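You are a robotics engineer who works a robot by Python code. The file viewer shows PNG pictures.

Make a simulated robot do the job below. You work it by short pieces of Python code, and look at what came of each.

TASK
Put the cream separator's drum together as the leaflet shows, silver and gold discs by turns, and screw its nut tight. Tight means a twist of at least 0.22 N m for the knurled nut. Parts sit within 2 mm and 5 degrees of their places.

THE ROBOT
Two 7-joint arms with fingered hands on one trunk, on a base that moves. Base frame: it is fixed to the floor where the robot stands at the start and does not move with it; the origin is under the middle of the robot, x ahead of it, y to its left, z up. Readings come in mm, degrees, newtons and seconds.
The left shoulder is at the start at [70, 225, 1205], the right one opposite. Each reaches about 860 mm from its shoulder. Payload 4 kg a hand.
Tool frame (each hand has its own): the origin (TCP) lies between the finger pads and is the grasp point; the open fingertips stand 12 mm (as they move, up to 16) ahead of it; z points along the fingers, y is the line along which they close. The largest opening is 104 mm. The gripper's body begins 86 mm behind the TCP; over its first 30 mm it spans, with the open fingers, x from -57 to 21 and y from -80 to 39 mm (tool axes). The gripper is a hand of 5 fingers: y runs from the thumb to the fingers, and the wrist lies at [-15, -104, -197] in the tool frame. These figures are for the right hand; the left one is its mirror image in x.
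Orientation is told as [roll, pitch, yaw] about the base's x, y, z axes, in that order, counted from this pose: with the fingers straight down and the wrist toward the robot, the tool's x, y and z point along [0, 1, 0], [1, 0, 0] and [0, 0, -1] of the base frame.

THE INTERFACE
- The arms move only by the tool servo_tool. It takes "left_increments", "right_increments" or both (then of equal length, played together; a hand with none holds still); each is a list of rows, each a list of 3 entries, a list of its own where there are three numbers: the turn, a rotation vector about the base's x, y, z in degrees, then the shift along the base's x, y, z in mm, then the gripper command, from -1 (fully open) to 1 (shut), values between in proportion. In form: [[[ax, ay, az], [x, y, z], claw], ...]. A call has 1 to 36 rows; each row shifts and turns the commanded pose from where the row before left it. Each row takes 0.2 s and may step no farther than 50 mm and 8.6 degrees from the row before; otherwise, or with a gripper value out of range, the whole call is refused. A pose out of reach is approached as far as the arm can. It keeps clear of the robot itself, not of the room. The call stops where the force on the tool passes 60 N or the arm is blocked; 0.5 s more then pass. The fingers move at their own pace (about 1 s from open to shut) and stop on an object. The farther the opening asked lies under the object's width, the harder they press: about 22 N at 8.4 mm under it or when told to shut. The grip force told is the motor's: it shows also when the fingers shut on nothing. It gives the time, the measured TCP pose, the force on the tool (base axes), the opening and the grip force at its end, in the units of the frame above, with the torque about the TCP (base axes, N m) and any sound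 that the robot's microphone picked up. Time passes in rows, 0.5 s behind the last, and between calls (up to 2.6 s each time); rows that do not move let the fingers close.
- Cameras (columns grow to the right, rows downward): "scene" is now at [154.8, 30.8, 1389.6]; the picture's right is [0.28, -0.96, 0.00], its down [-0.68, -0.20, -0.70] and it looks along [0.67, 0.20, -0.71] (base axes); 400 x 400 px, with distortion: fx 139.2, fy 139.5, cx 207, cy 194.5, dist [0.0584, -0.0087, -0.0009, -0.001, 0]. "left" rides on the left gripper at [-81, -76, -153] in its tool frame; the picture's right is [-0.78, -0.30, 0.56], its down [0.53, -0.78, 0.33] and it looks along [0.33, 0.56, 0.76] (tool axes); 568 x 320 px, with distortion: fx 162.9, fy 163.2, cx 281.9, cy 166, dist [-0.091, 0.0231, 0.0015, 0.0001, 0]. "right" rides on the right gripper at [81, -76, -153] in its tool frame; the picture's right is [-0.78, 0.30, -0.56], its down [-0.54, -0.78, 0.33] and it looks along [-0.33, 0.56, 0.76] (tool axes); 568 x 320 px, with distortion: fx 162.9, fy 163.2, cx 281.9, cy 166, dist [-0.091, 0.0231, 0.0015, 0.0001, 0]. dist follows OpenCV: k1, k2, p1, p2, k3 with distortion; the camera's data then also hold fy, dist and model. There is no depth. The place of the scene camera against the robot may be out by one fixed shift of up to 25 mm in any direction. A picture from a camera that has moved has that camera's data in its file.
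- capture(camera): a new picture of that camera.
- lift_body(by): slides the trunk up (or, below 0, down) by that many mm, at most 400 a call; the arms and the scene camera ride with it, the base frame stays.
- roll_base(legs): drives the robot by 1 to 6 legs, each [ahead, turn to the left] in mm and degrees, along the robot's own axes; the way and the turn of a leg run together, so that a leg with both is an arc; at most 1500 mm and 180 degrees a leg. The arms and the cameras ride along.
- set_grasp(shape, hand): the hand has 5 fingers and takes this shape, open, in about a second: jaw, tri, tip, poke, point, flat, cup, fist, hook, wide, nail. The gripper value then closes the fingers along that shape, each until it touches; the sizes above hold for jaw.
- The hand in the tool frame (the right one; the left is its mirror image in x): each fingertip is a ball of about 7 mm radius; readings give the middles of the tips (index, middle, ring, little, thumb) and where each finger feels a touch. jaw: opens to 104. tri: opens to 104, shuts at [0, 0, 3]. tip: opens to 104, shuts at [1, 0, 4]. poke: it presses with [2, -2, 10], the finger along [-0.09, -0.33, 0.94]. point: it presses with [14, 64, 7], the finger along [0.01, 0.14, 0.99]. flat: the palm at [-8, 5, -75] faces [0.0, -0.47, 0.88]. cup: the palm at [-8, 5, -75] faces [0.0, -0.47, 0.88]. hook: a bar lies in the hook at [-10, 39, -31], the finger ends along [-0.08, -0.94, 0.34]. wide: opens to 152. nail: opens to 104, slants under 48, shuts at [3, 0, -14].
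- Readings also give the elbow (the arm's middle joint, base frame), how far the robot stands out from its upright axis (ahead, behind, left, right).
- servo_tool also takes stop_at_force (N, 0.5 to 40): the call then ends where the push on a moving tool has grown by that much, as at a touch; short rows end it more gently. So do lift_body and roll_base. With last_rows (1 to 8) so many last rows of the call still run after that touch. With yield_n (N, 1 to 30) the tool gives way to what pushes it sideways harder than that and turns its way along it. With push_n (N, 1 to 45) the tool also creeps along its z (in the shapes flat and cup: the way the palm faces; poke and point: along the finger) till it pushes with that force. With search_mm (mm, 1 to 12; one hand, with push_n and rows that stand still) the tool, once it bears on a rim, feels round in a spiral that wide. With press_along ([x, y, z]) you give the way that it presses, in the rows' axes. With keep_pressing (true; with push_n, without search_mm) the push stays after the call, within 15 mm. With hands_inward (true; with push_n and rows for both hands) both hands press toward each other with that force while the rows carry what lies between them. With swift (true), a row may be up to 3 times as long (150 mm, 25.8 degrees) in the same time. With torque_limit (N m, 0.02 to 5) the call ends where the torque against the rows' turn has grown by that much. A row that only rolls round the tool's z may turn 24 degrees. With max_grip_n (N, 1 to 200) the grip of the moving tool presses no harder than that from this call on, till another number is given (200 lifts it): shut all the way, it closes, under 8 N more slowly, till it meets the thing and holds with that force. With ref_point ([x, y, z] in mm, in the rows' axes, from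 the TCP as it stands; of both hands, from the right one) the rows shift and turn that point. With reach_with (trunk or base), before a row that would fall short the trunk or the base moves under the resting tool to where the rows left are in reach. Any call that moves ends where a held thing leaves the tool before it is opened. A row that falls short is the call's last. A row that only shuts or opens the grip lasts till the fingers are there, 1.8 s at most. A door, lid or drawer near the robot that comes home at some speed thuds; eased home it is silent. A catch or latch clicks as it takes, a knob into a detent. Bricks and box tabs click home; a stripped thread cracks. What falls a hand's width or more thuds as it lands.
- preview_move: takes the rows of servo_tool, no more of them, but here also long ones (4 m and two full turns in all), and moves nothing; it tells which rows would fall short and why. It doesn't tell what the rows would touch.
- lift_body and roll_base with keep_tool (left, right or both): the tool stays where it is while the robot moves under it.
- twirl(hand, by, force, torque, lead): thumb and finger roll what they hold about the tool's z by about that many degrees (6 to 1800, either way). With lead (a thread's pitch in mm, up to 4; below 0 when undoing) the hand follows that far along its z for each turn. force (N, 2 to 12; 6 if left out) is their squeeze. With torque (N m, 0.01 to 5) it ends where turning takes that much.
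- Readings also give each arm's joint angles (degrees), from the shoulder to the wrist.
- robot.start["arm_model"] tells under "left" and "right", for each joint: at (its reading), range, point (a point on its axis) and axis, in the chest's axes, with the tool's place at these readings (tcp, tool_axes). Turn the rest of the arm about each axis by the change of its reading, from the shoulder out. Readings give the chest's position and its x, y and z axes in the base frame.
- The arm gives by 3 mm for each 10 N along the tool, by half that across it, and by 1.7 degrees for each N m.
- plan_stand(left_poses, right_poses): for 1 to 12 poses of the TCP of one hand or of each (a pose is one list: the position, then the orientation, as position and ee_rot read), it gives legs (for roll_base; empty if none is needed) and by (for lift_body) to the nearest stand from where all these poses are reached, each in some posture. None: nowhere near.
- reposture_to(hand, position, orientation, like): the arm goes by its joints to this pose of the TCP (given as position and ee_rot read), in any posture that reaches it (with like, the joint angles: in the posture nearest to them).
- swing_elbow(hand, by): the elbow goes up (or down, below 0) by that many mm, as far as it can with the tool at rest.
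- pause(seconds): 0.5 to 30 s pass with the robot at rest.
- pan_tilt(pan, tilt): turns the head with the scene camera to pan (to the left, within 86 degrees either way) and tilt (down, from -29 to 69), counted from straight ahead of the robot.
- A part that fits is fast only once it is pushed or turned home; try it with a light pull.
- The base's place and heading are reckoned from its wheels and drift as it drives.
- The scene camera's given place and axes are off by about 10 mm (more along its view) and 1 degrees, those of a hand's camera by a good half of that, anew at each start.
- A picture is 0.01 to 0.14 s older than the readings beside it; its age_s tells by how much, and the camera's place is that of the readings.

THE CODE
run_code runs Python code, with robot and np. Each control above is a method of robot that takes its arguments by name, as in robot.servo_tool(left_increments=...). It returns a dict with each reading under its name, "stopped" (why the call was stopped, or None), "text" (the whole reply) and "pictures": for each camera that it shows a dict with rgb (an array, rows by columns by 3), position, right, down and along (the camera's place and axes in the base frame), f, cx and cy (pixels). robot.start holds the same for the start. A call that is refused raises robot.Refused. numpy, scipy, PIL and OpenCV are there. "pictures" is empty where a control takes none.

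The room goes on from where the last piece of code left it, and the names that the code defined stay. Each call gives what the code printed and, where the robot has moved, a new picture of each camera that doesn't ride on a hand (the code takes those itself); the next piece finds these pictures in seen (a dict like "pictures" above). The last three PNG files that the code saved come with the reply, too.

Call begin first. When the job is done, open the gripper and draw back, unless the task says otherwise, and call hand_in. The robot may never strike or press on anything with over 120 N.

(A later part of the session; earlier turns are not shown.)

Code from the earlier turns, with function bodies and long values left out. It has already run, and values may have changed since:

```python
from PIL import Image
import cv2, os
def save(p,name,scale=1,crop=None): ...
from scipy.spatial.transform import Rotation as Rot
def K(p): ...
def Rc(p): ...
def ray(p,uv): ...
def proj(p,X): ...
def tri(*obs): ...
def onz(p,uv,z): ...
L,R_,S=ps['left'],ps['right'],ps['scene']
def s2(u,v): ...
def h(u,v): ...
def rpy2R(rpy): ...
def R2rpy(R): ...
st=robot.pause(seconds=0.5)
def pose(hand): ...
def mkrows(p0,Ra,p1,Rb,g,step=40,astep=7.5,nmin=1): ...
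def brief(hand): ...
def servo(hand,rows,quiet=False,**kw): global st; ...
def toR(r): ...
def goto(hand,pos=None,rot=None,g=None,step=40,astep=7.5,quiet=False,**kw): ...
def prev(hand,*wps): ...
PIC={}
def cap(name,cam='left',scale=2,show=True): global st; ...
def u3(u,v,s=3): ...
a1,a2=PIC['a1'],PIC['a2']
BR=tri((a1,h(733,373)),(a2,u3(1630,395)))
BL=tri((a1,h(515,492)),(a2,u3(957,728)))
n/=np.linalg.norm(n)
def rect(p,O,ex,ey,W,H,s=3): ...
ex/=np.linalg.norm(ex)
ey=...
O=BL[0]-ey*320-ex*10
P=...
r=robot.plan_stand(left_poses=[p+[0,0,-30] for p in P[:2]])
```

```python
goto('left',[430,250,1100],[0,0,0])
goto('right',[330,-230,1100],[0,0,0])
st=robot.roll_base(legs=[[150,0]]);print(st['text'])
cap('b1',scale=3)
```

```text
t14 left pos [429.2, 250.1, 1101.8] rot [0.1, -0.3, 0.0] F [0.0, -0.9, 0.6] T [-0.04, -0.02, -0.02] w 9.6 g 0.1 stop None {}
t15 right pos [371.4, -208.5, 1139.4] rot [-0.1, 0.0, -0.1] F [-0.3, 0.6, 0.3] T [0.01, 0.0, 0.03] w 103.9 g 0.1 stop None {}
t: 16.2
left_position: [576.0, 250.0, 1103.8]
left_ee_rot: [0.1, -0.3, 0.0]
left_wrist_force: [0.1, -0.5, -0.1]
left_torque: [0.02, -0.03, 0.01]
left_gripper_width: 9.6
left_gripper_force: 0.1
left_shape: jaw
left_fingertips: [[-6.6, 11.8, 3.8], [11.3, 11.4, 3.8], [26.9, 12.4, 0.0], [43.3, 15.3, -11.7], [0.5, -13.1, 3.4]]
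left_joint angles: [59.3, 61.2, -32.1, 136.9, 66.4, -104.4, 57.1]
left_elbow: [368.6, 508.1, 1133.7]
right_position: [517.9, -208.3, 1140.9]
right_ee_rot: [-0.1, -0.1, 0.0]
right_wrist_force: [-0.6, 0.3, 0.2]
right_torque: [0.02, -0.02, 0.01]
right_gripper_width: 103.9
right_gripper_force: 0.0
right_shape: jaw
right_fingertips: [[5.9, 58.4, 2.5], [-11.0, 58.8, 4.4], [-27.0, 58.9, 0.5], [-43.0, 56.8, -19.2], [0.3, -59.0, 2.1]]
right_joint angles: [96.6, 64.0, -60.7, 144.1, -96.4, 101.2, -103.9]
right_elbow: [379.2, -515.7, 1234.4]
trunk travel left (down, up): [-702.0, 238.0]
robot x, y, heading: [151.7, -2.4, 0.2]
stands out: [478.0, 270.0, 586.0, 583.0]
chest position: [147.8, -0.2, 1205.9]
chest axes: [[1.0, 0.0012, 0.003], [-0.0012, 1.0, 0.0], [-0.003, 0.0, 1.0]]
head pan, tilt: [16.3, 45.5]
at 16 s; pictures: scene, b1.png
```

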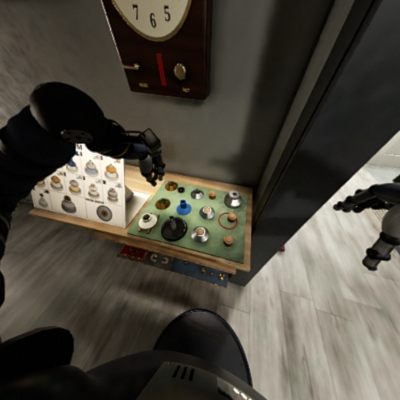

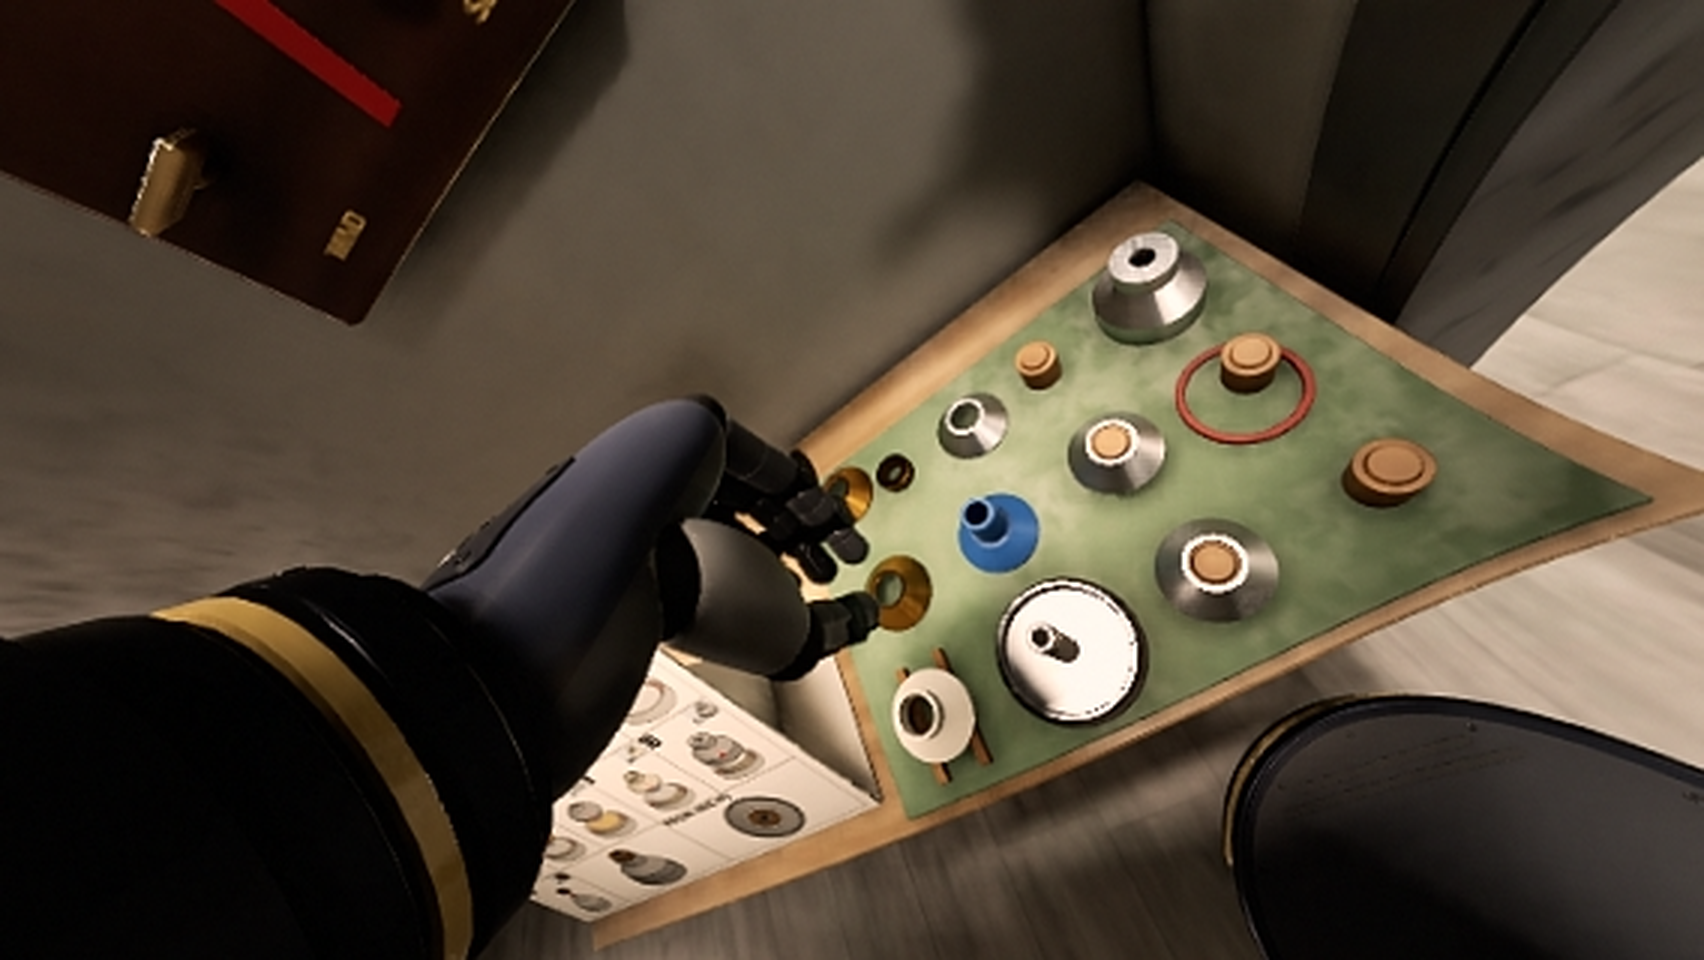

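```python
views=[([600,290,1010],[0,0,0]),([690,270,1000],[0,0,10]),([780,270,1000],[0,0,20]),([780,150,1000],[0,0,10]),([690,130,990],[0,0,0]),([590,130,1000],[0,0,-20])]
prev('left',*views)
for i,(p,r) in enumerate(views):
    goto('left',p,r,g=-1);st=robot.pause(seconds=0.5);cap('c%d'%i,show=False);print(st['left_joint angles'],st['left_elbow'],st['chest position'])
for i in (0,2,4): save(PIC['c%d'%i],'c%d.png'%i,3)
```

```text
every row is in reach
left fingertips at the last pose, as now bent (base frame): [[602.0, 121.0, 994.0], [608.0, 137.0, 994.0], [614.0, 151.0, 998.0], [622.0, 166.0, 1010.0], [581.0, 135.0, 995.0]]
t17 left pos [601.8, 290.5, 1008.1] rot [0.1, 0.0, -0.1] F [-0.4, 0.3, 0.3] T [-0.01, -0.02, 0.02] w 103.6 g 0.0 stop None {}
[39.0, 72.1, -33.4, 133.7, 55.2, -81.6, 51.9] [305.7, 537.1, 1129.9] [149.5, 1.1, 1206.5]
t19 left pos [690.6, 270.4, 998.5] rot [-0.2, 0.3, 10.1] F [0.5, 0.3, 0.3] T [-0.01, -0.04, -0.02] w 103.7 g 0.0 stop None {}
[49.1, 52.3, -40.7, 117.2, 42.7, -92.6, 53.9] [387.3, 476.6, 1079.9] [149.5, 1.1, 1206.5]
t21 left pos [782.1, 269.8, 1000.3] rot [0.4, 0.2, 19.5] F [-0.4, 0.3, 0.0] T [-0.03, 0.0, 0.01] w 103.7 g 0.0 stop None {}
[58.8, 40.0, -45.8, 96.1, 34.9, -93.2, 53.7] [449.4, 425.0, 1081.2] [149.7, 0.1, 1207.1]
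t22 left pos [777.5, 151.3, 1002.0] rot [0.2, 0.0, 10.1] F [-0.4, 0.6, -0.1] T [0.0, -0.01, 0.01] w 103.7 g 0.0 stop None {}
[61.8, 27.9, -51.2, 95.6, 32.6, -95.4, 54.8] [490.8, 365.3, 1077.8] [150.3, 0.3, 1207.4]
t24 left pos [688.9, 130.0, 991.4] rot [-0.4, -0.2, 0.5] F [0.5, 0.0, 0.4] T [0.0, -0.01, 0.03] w 103.7 g 0.1 stop None {}
[54.5, 33.5, -50.2, 115.9, 35.2, -98.8, 56.5] [456.5, 398.1, 1053.4] [150.1, -0.3, 1207.4]
t25 left pos [591.9, 129.6, 998.1] rot [0.3, -0.4, -20.2] F [0.0, -0.4, -0.1] T [0.02, -0.02, 0.02] w 103.7 g 0.0 stop None {}
[49.5, 44.2, -47.3, 135.1, 46.3, -94.1, 48.1] [416.7, 446.0, 1057.2] [150.2, -0.3, 1207.1]
at 26 s; pictures: scene, c0.png, c2.png, c4.png
```

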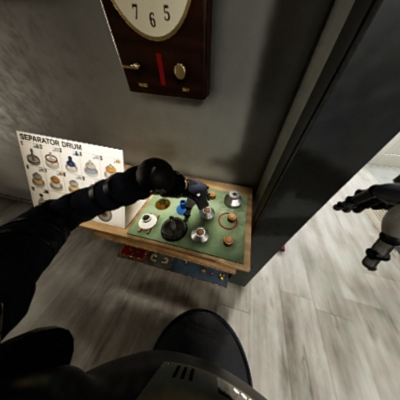

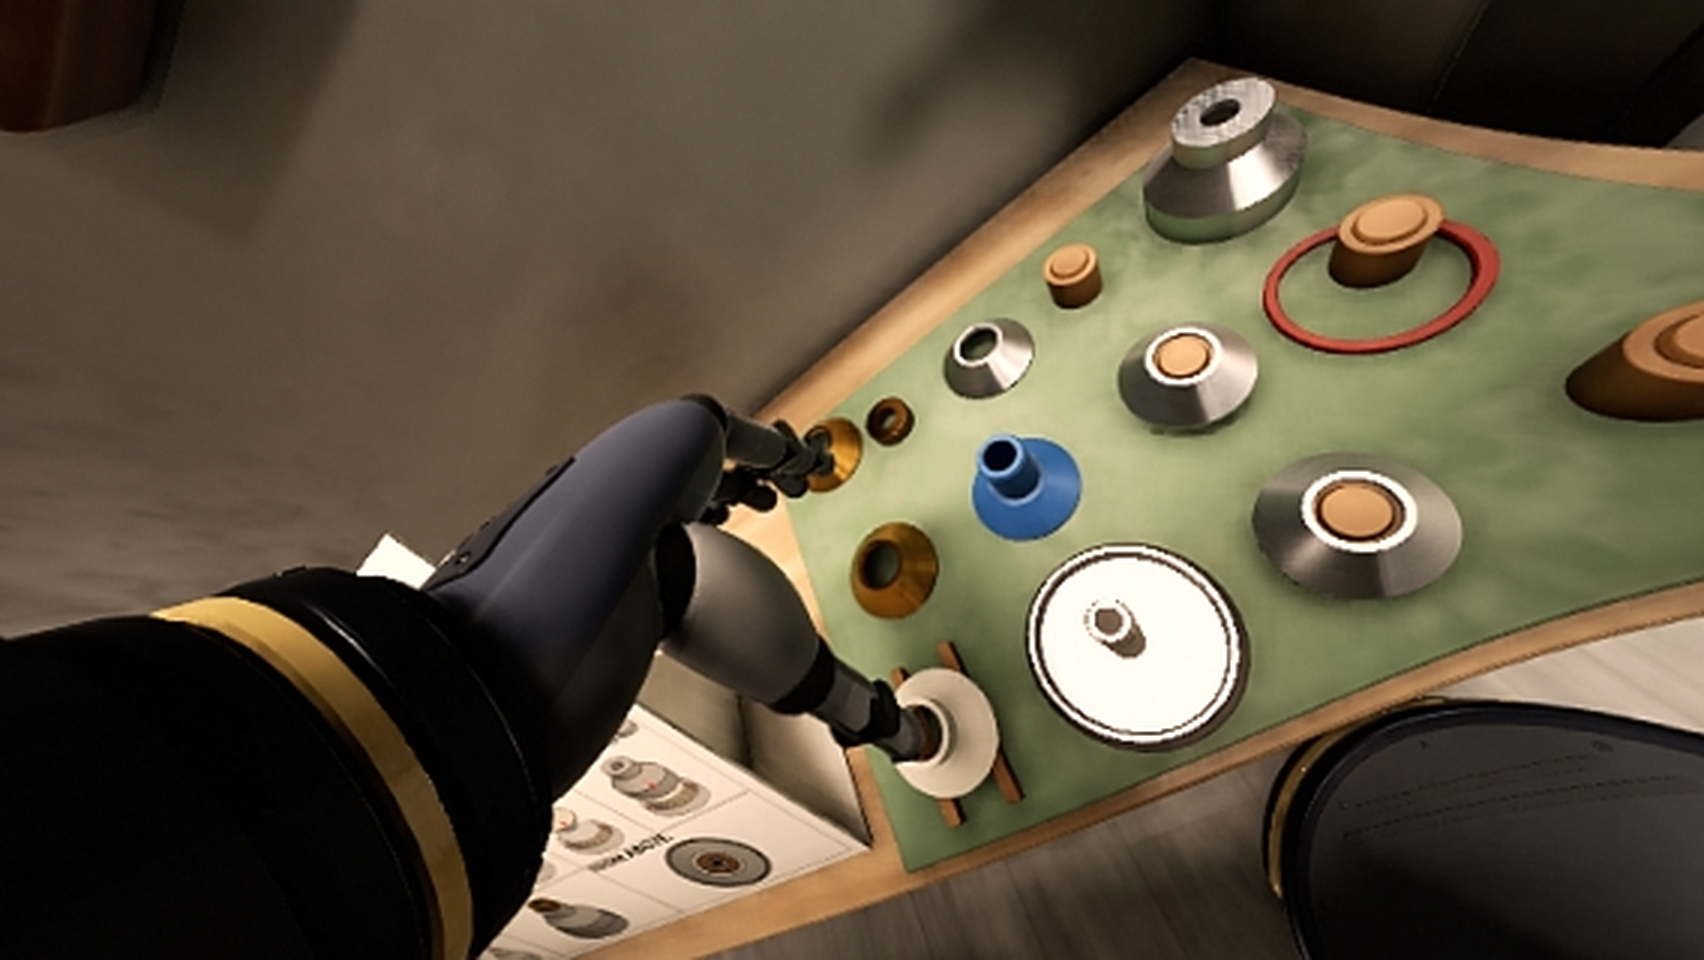

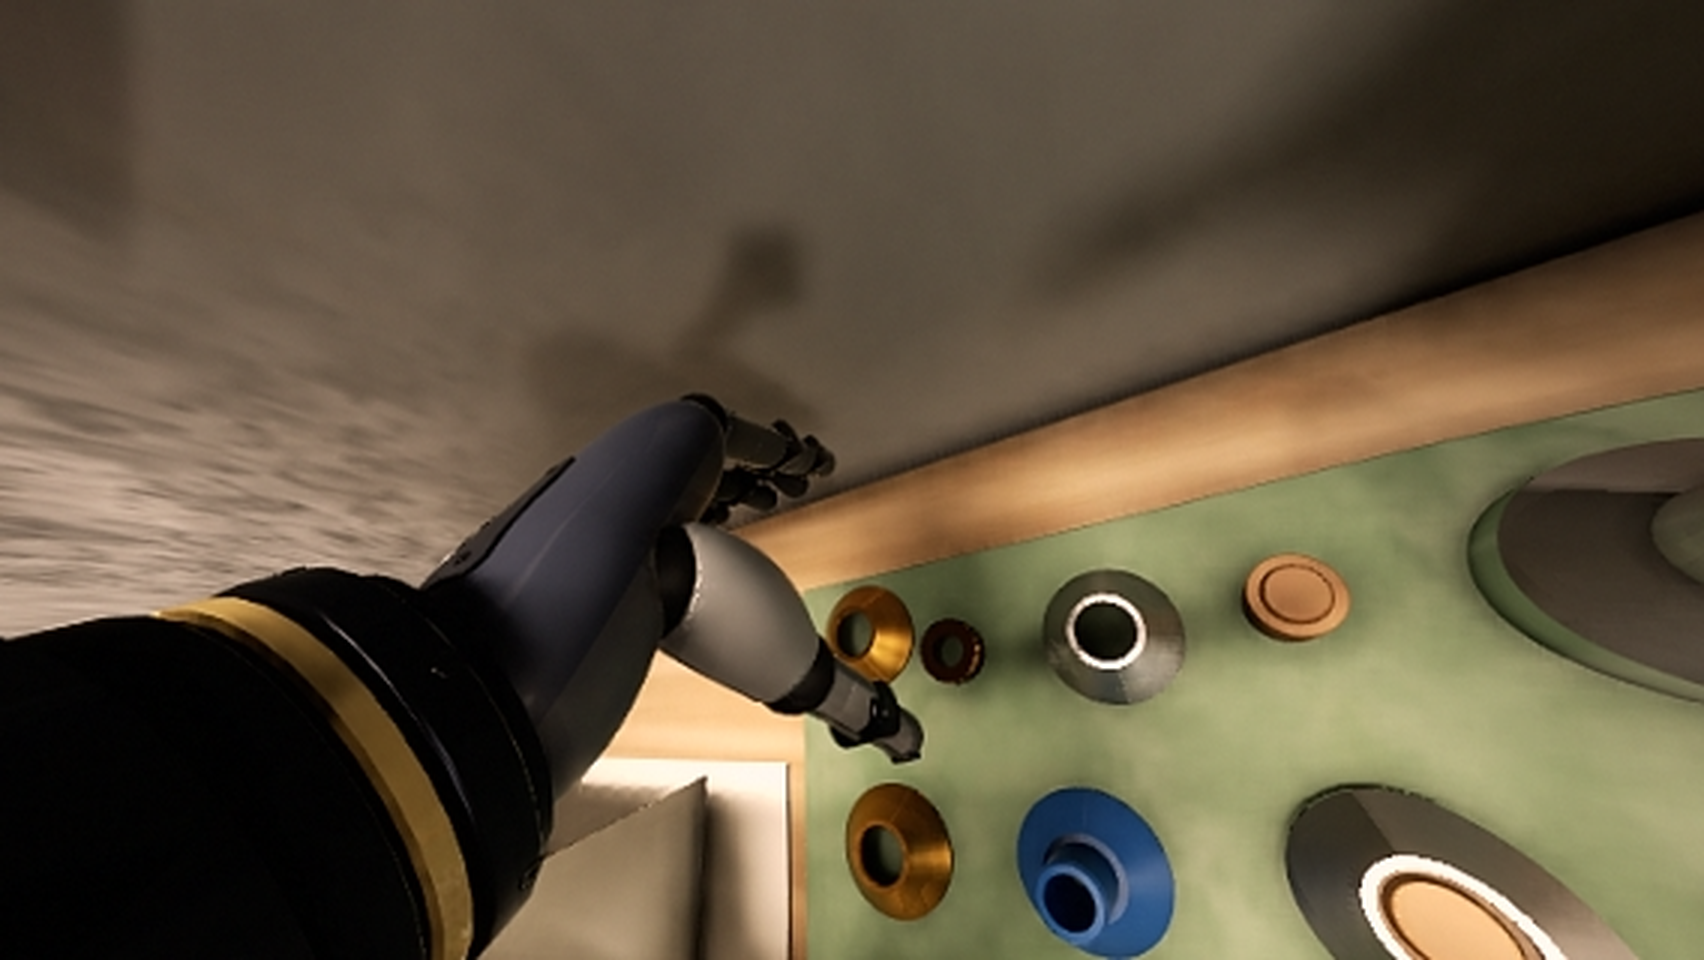

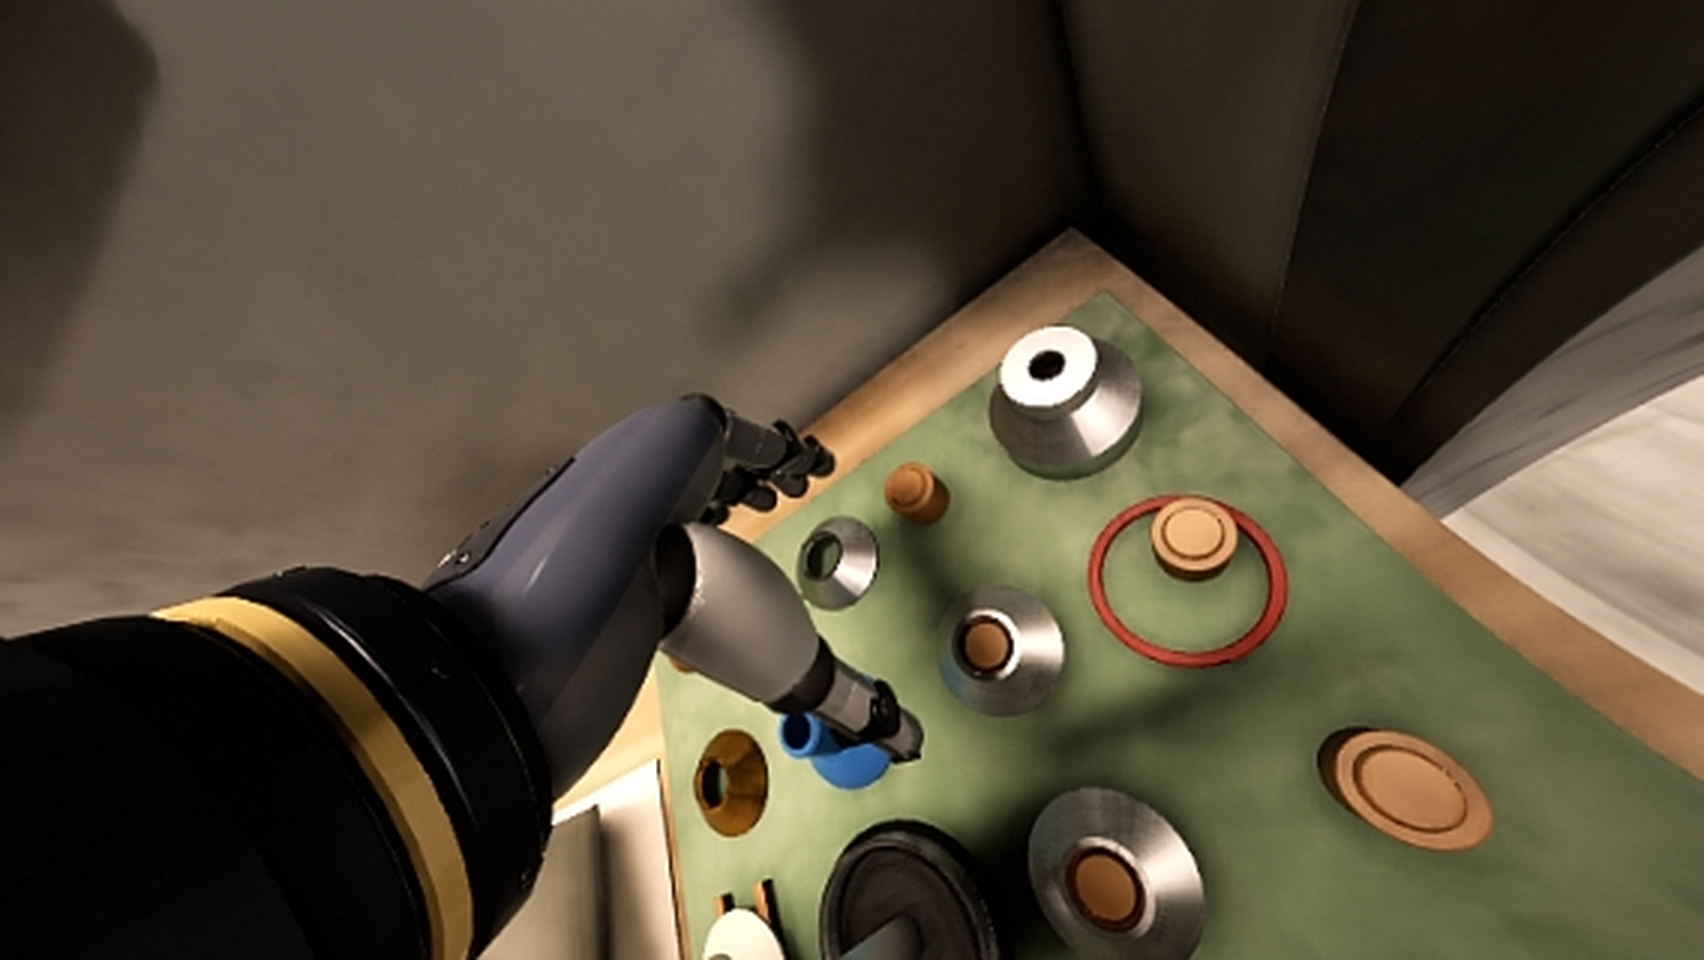

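```python
views=[([600,150,1020],[0,0,-55]),([620,200,1020],[0,-25,-20]),([600,270,1020],[-20,-25,0]),([640,260,1020],[0,-10,45]),([640,250,1020],[0,0,75]),([650,200,1020],[20,0,30]),([600,220,1050],[0,12,0])]
prev('left',*views)
```

```text
every row is in reach
left fingertips at the last pose, as now bent (base frame): [[657.0, 214.0, 1035.0], [657.0, 231.0, 1034.0], [659.0, 248.0, 1037.0], [657.0, 263.0, 1055.0], [542.0, 220.0, 1061.0]]
at 26 s; pictures: scene
```

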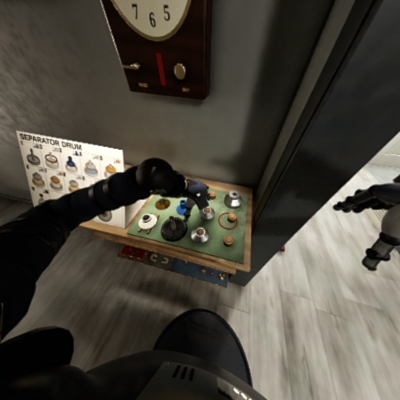

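```python
for i,(p,r) in enumerate(views):
    goto('left',p,r,g=-1,step=30,astep=6);st=robot.pause(seconds=0.5);cap('d%d'%i,show=False);print(st['left_joint angles'],st['left_elbow'])
    if st['stopped']: break
for i in (1,2,4): save(PIC['d%d'%i],'d%d.png'%i,3)
```

```text
t27 left pos [601.0, 150.1, 1020.8] rot [0.3, 0.2, -55.2] F [-0.4, -0.7, 0.3] T [-0.01, -0.01, -0.01] w 103.7 g 0.1 stop None {}
[51.1, 51.6, -40.8, 124.7, 75.8, -79.6, 4.6] [393.4, 477.2, 1083.5]
t30 left pos [618.9, 198.3, 1017.6] rot [-0.2, -24.8, -19.9] F [-0.3, 0.4, 0.0] T [-0.04, 0.01, 0.0] w 103.7 g 0.0 stop None {}
[21.6, 66.3, -27.4, 141.6, 31.7, -57.3, 46.7] [288.1, 523.6, 1083.3]
t32 left pos [599.5, 273.1, 1022.7] rot [-20.6, -25.0, 0.5] F [-0.2, -0.1, 0.6] T [-0.02, -0.02, 0.02] w 103.7 g 0.0 stop None {}
[8.3, 102.8, -31.9, 140.4, -2.2, -27.6, 115.7] [226.5, 549.8, 1275.2]
t35 left pos [640.7, 258.0, 1019.5] rot [0.1, -10.1, 44.8] F [-0.3, -0.4, -0.2] T [0.02, 0.04, -0.03] w 103.7 g 0.1 stop None {}
[82.7, 50.8, -83.9, 127.9, 43.1, -114.8, 110.0] [443.5, 470.1, 1179.2]
t37 left pos [641.5, 250.3, 1019.8] rot [0.2, 0.2, 75.2] F [0.9, 0.0, -0.1] T [-0.04, 0.01, -0.02] w 103.7 g 0.0 stop None {}
[97.6, 43.1, -97.6, 113.1, 71.7, -115.2, 140.2] [470.8, 434.7, 1241.0]
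t40 left pos [649.8, 199.5, 1020.2] rot [20.2, -0.2, 29.8] F [1.5, 0.3, -0.1] T [-0.01, 0.03, 0.0] w 103.7 g 0.1 stop None {}
[112.4, 31.1, -115.5, 113.2, 72.0, -98.7, 101.5] [494.4, 380.9, 1311.7]
t42 left pos [599.3, 219.7, 1049.4] rot [0.0, 12.2, 0.1] F [-0.1, 0.2, 0.3] T [0.07, 0.01, -0.03] w 103.7 g 0.0 stop None {}
[117.5, 60.2, -109.3, 126.3, 80.8, -75.6, 67.1] [381.6, 501.2, 1281.3]
at 42 s; pictures: scene, d1.png, d2.png, d4.png
```

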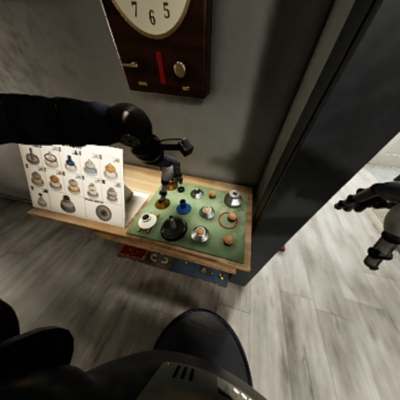

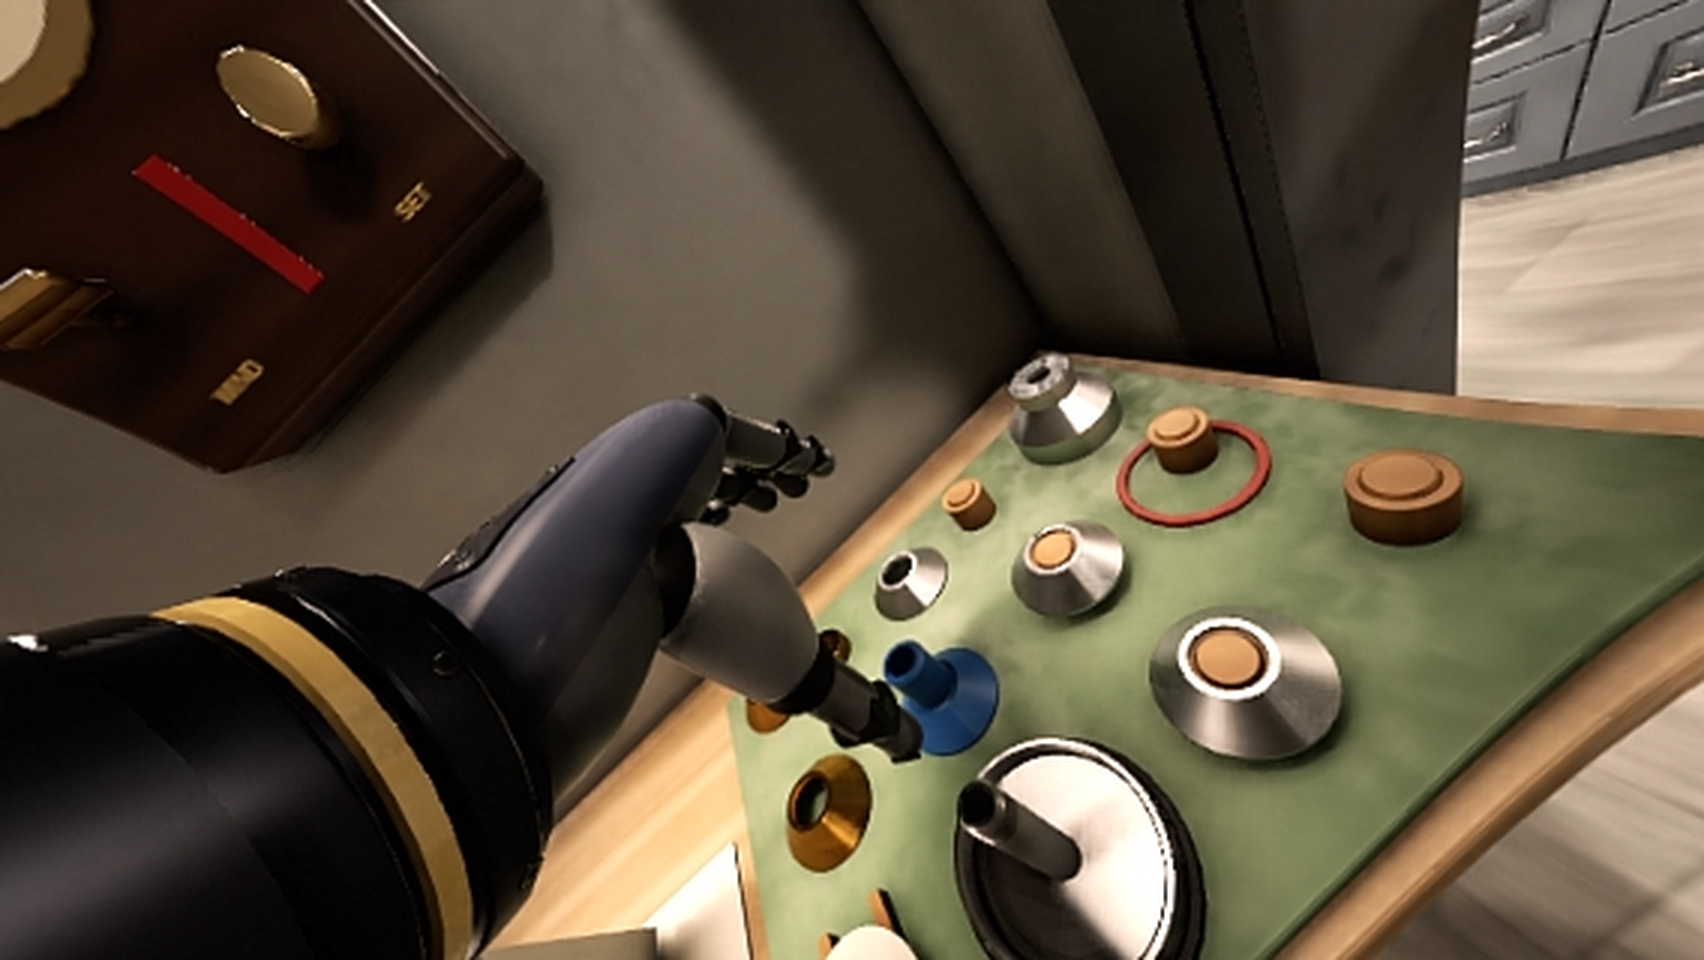

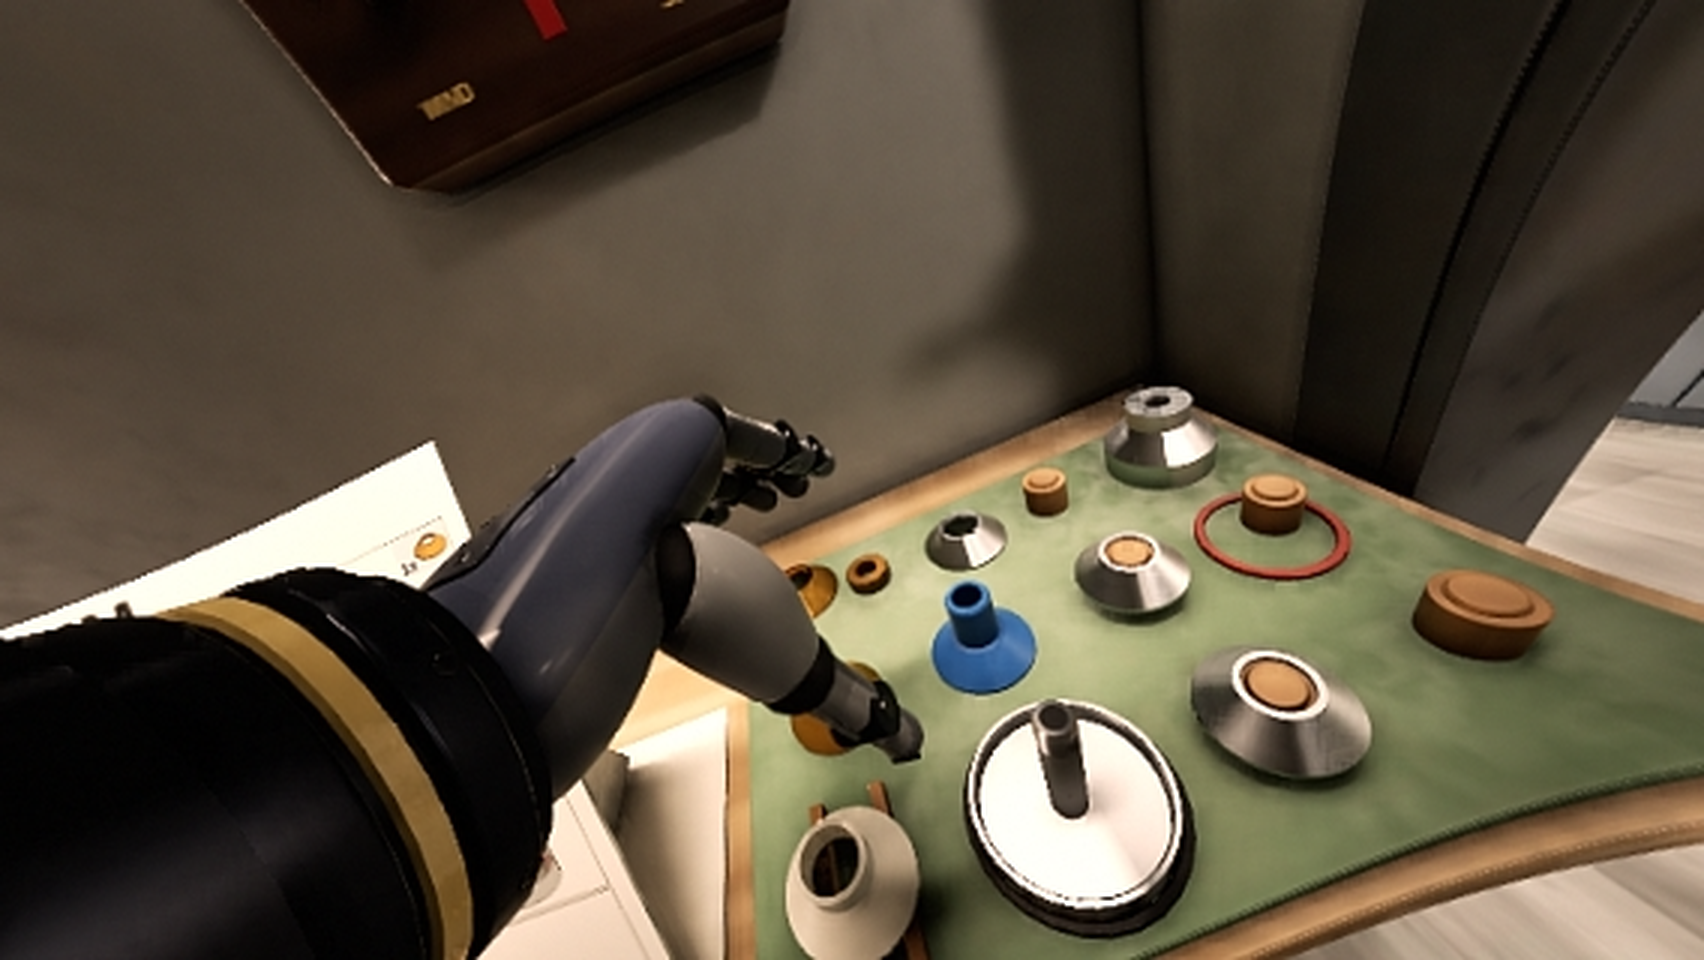

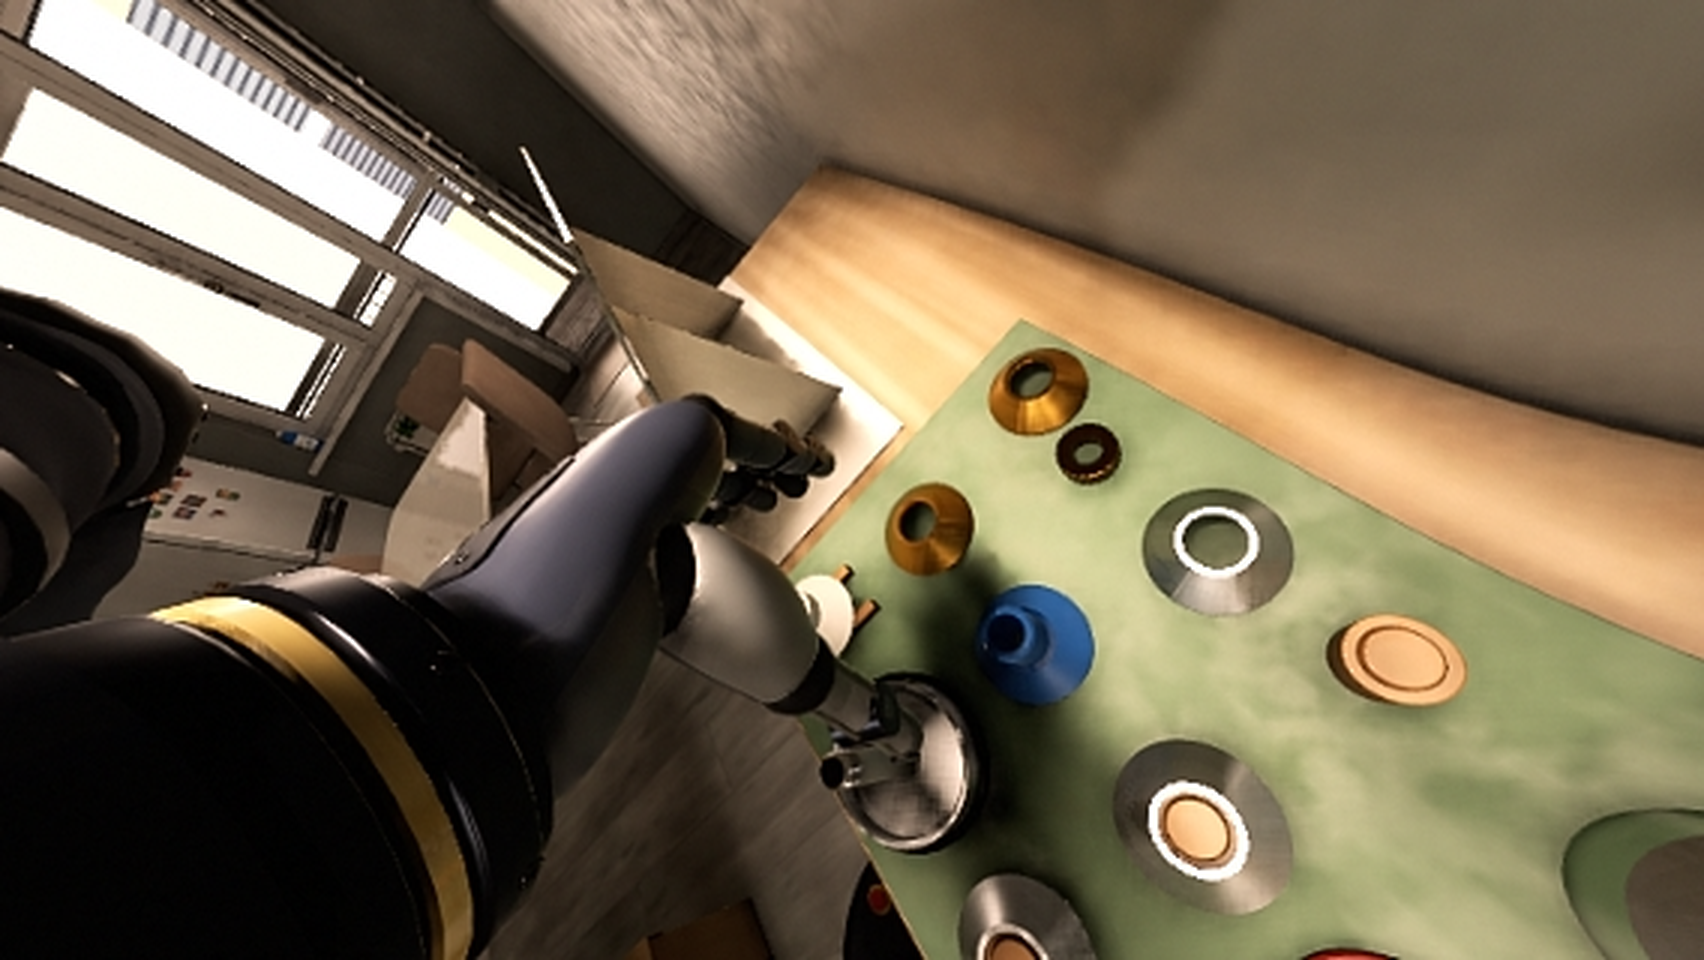

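```python
from scipy.optimize import least_squares
F={'hood':dict(b1=(1141,258),c0=(1219,112),c4=(1046,365),d1=(1039,375),d2=(1158,402)),
'pegR':dict(b1=(1249,351),c0=(1390,219),c4=(1193,533),d1=(1178,421),d2=(1274,487)),
'peg2':dict(b1=(1036,354),c0=(1070,259),c2=(1297,592),c4=(907,484),d1=(961,494),d2=(1044,476),d4=(1403,657)),
'peg1':dict(b1=(1393,462),c4=(1410,790),d1=(1400,474),d2=(1487,592)),
'pegA':dict(b1=(1215,562),c0=(1357,509),c4=(1104,886),d1=(1227,657),d2=(1279,683)),
'pegB':dict(b1=(1109,439),c0=(1182,354),c4=(985,645),d1=(1051,548),d2=(1127,550),d4=(1197,829)),
'blue':dict(b1=(978,513),c0=(997,456),c2=(1070,905),c4=(797,733),d1=(902,663),d2=(967,597),d4=(1005,632)),
'spin':dict(b1=(1042,636),c0=(1108,620),d1=(977,803),d2=(1053,718),d4=(832,772)),
'silC':dict(b1=(964,414),c0=(977,345),c2=(1105,630),c4=(821,557),d1=(897,570),d2=(959,526),d4=(1216,541)),
'matbr':dict(c4=(1105,291),b1=(1172,221)),'shbr':dict(b1=(1137,181),c0=(1192,59),c4=(1072,228)),
'gold1':dict(b1=(889,587),c0=(880,563),c2=(881,855),c4=(714,783),d1=(811,801),d4=(918,520)),
'nut':dict(c0=(888,417),c2=(950,650),d2=(867,568),d4=(1087,452)),
'lefTR':dict(c0=(388,535),d2=(433,441),d4=(523,149)),'standBR':dict(c2=(786,762),c4=(660,760),d1=(735,843),d2=(727,709),d4=(903,428))}
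HE={'left':np.zeros(6),'right':np.zeros(6)}
def cor(p,he=None):
    if he is None: he=HE.get(p.get('cam'),np.zeros(6))
    R=Rc(p); U,_,Vt=np.linalg.svd(R);R=U@Vt
    q=dict(p);q['position']=np.array(p['position'])+R@he[:3]
    R2=R@Rot.from_rotvec(he[3:6],degrees=True).as_matrix()
    q['right'],q['down'],q['along']=R2.T
    return q
names=list(F)
X0=np.array([tri(*[(PIC[v],u3(*uv)) for v,uv in F[k].items()])[0] for k in names])
def res(x):
    he=x[:6];X=x[6:].reshape(-1,3);C={v:cor(PIC[v],he) for v in PIC if v[0] in 'bcd'}
    return np.concatenate([proj(C[v],X[i])[0]-u3(*uv) for i,k in enumerate(names) for v,uv in F[k].items()]+[he[:3]/20,he[3:]/3])
x0=np.r_[np.zeros(6),X0.ravel()]
print(np.std(res(x0)))
s=least_squares(res,x0,loss='soft_l1',f_scale=0.5)
print(np.std(s.fun),s.x[:6]);HE['left']=s.x[:6].copy()
for k,X in zip(names,s.x[6:].reshape(-1,3)): print(k,X)
```

```text
2.3657098974306705
2.451003832558717 [-7.53 -2.75 -6.   -1.01  0.83 -0.63]
hood [769.93  15.65 931.98]
pegR [669.31   4.95 905.29]
peg2 [772.4  115.9  902.17]
peg1 [563.27   0.63 907.75]
pegA [559.71 108.15 907.12]
pegB [665.7  112.81 907.25]
blue [660.22 221.06 928.24]
spin [556.   216.93 961.81]
silC [766.8  194.04 892.42]
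matbr [834.01 -50.73 873.31]
shbr [914.14 -72.21 857.85]
gold1 [658.9  323.55 893.36]
nut [764.39 277.77 887.46]
lefTR [ 662.04  416.99 1128.22]
standBR [698.27 414.94 863.52]
at 42 s; pictures: none, as the robot has not moved
```

```python
r=s.fun[:-6].reshape(-1,2);j=0
for k in names:
    o=''
    for v in F[k]: o+=' %s(%.1f,%.1f)'%(v,*r[j]);j+=1
    print(k,o)
```

```text
hood  b1(0.4,-0.4) c0(0.2,0.0) c4(-0.1,0.1) d1(-0.1,0.4) d2(-0.2,-0.0)
pegR  b1(0.4,0.1) c0(0.1,0.0) c4(-0.2,-0.2) d1(-0.6,1.0) d2(0.4,-0.1)
peg2  b1(-0.3,0.1) c0(-0.3,0.1) c2(-0.1,-0.2) c4(0.1,-0.0) d1(-0.2,-0.7) d2(0.2,0.4) d4(-0.1,0.5)
peg1  b1(0.3,0.2) c4(-0.2,-0.1) d1(-0.0,0.2) d2(0.1,-0.4)
pegA  b1(-0.6,-0.4) c0(-0.4,0.1) c4(0.1,0.1) d1(0.5,0.2) d2(0.3,-0.5)
pegB  b1(0.4,0.3) c0(-0.1,-0.1) c4(-0.5,-0.3) d1(0.4,0.0) d2(1.2,-0.2) d4(-0.1,-0.3)
blue  b1(-0.5,0.0) c0(0.8,0.1) c2(-0.5,-0.2) c4(-0.5,0.0) d1(-0.1,0.1) d2(0.9,-0.1) d4(0.3,0.7)
spin  b1(-1.0,-0.2) c0(-0.3,0.0) d1(0.2,1.2) d2(2.1,-0.7) d4(0.1,0.0)
silC  b1(0.1,0.5) c0(0.1,-0.5) c2(-0.3,-0.1) c4(-0.1,-0.5) d1(0.1,0.5) d2(0.7,-0.2) d4(-0.2,0.1)
matbr  c4(0.2,0.2) b1(-0.4,-0.3)
shbr  b1(0.5,-0.1) c0(-0.3,-0.1) c4(-0.0,0.1)
gold1  b1(-0.3,-0.0) c0(-0.0,0.1) c2(0.3,-0.3) c4(-0.3,0.1) d1(0.1,0.0) d4(-0.2,0.5)
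nut  c0(-0.6,-0.2) c2(-0.1,0.2) d2(0.6,0.3) d4(0.2,-0.0)
lefTR  c0(-2.6,-0.8) d2(-0.2,0.2) d4(15.3,25.8)
standBR  c2(0.7,0.1) c4(-1.1,-0.2) d1(-0.1,0.2) d2(0.7,0.2) d4(-0.1,-0.9)
at 42 s; pictures: none, as the robot has not moved
```

```python
del F['lefTR']['d4']
s=least_squares(res,s.x,loss='soft_l1',f_scale=0.5)
print(np.std(s.fun),s.x[:6]);HE['left']=s.x[:6].copy()
PT=dict(zip(names,s.x[6:].reshape(-1,3)))
for k in names: print(k,PT[k])
from PIL import ImageDraw
def top(name,z,x0=490,x1=850,y0=-70,y1=410,s=3,grid=50):
    p=cor(PIC[name]);im=Image.fromarray(rect(p,[x1,y1,z],[0,-1,0],[-1,0,0],y1-y0,x1-x0,s));d=ImageDraw.Draw(im)
    if grid:
        for x in range(int(np.ceil(x0/grid)*grid),int(x1),grid):
            for y in range(int(np.ceil(y0/grid)*grid),int(y1),grid):
                u,v=(y1-y)*s,(x1-x)*s;d.line([u-3,v,u+3,v],fill='cyan');d.line([u,v-3,u,v+3],fill='cyan')
            d.text((2,(x1-x)*s),str(x),fill='cyan')
        for y in range(int(np.ceil(y0/grid)*grid),int(y1),grid): d.text(((y1-y)*s,2),str(y),fill='cyan')
    return im
top('c0',873).save('t0.png');top('c4',873).save('t1.png');top('d4',873).save('t2.png')
```

```text
0.42212598022211517 [-7.44 -1.8  -5.83 -0.88  0.85 -0.72]
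hood [769.45  15.86 932.47]
pegR [669.08   5.13 905.65]
peg2 [772.23 115.91 902.26]
peg1 [563.22   0.78 907.77]
pegA [559.66 108.16 906.86]
pegB [665.65 112.79 907.13]
blue [660.11 221.   927.91]
spin [555.88 216.96 961.32]
silC [766.68 193.96 892.38]
matbr [832.28 -49.88 875.68]
shbr [913.54 -71.96 858.98]
gold1 [658.85 323.41 892.91]
nut [764.29 277.64 887.38]
lefTR [ 659.19  414.78 1126.77]
standBR [698.19 414.5  863.2 ]
at 42 s; pictures: t0.png, t1.png, t2.png
```

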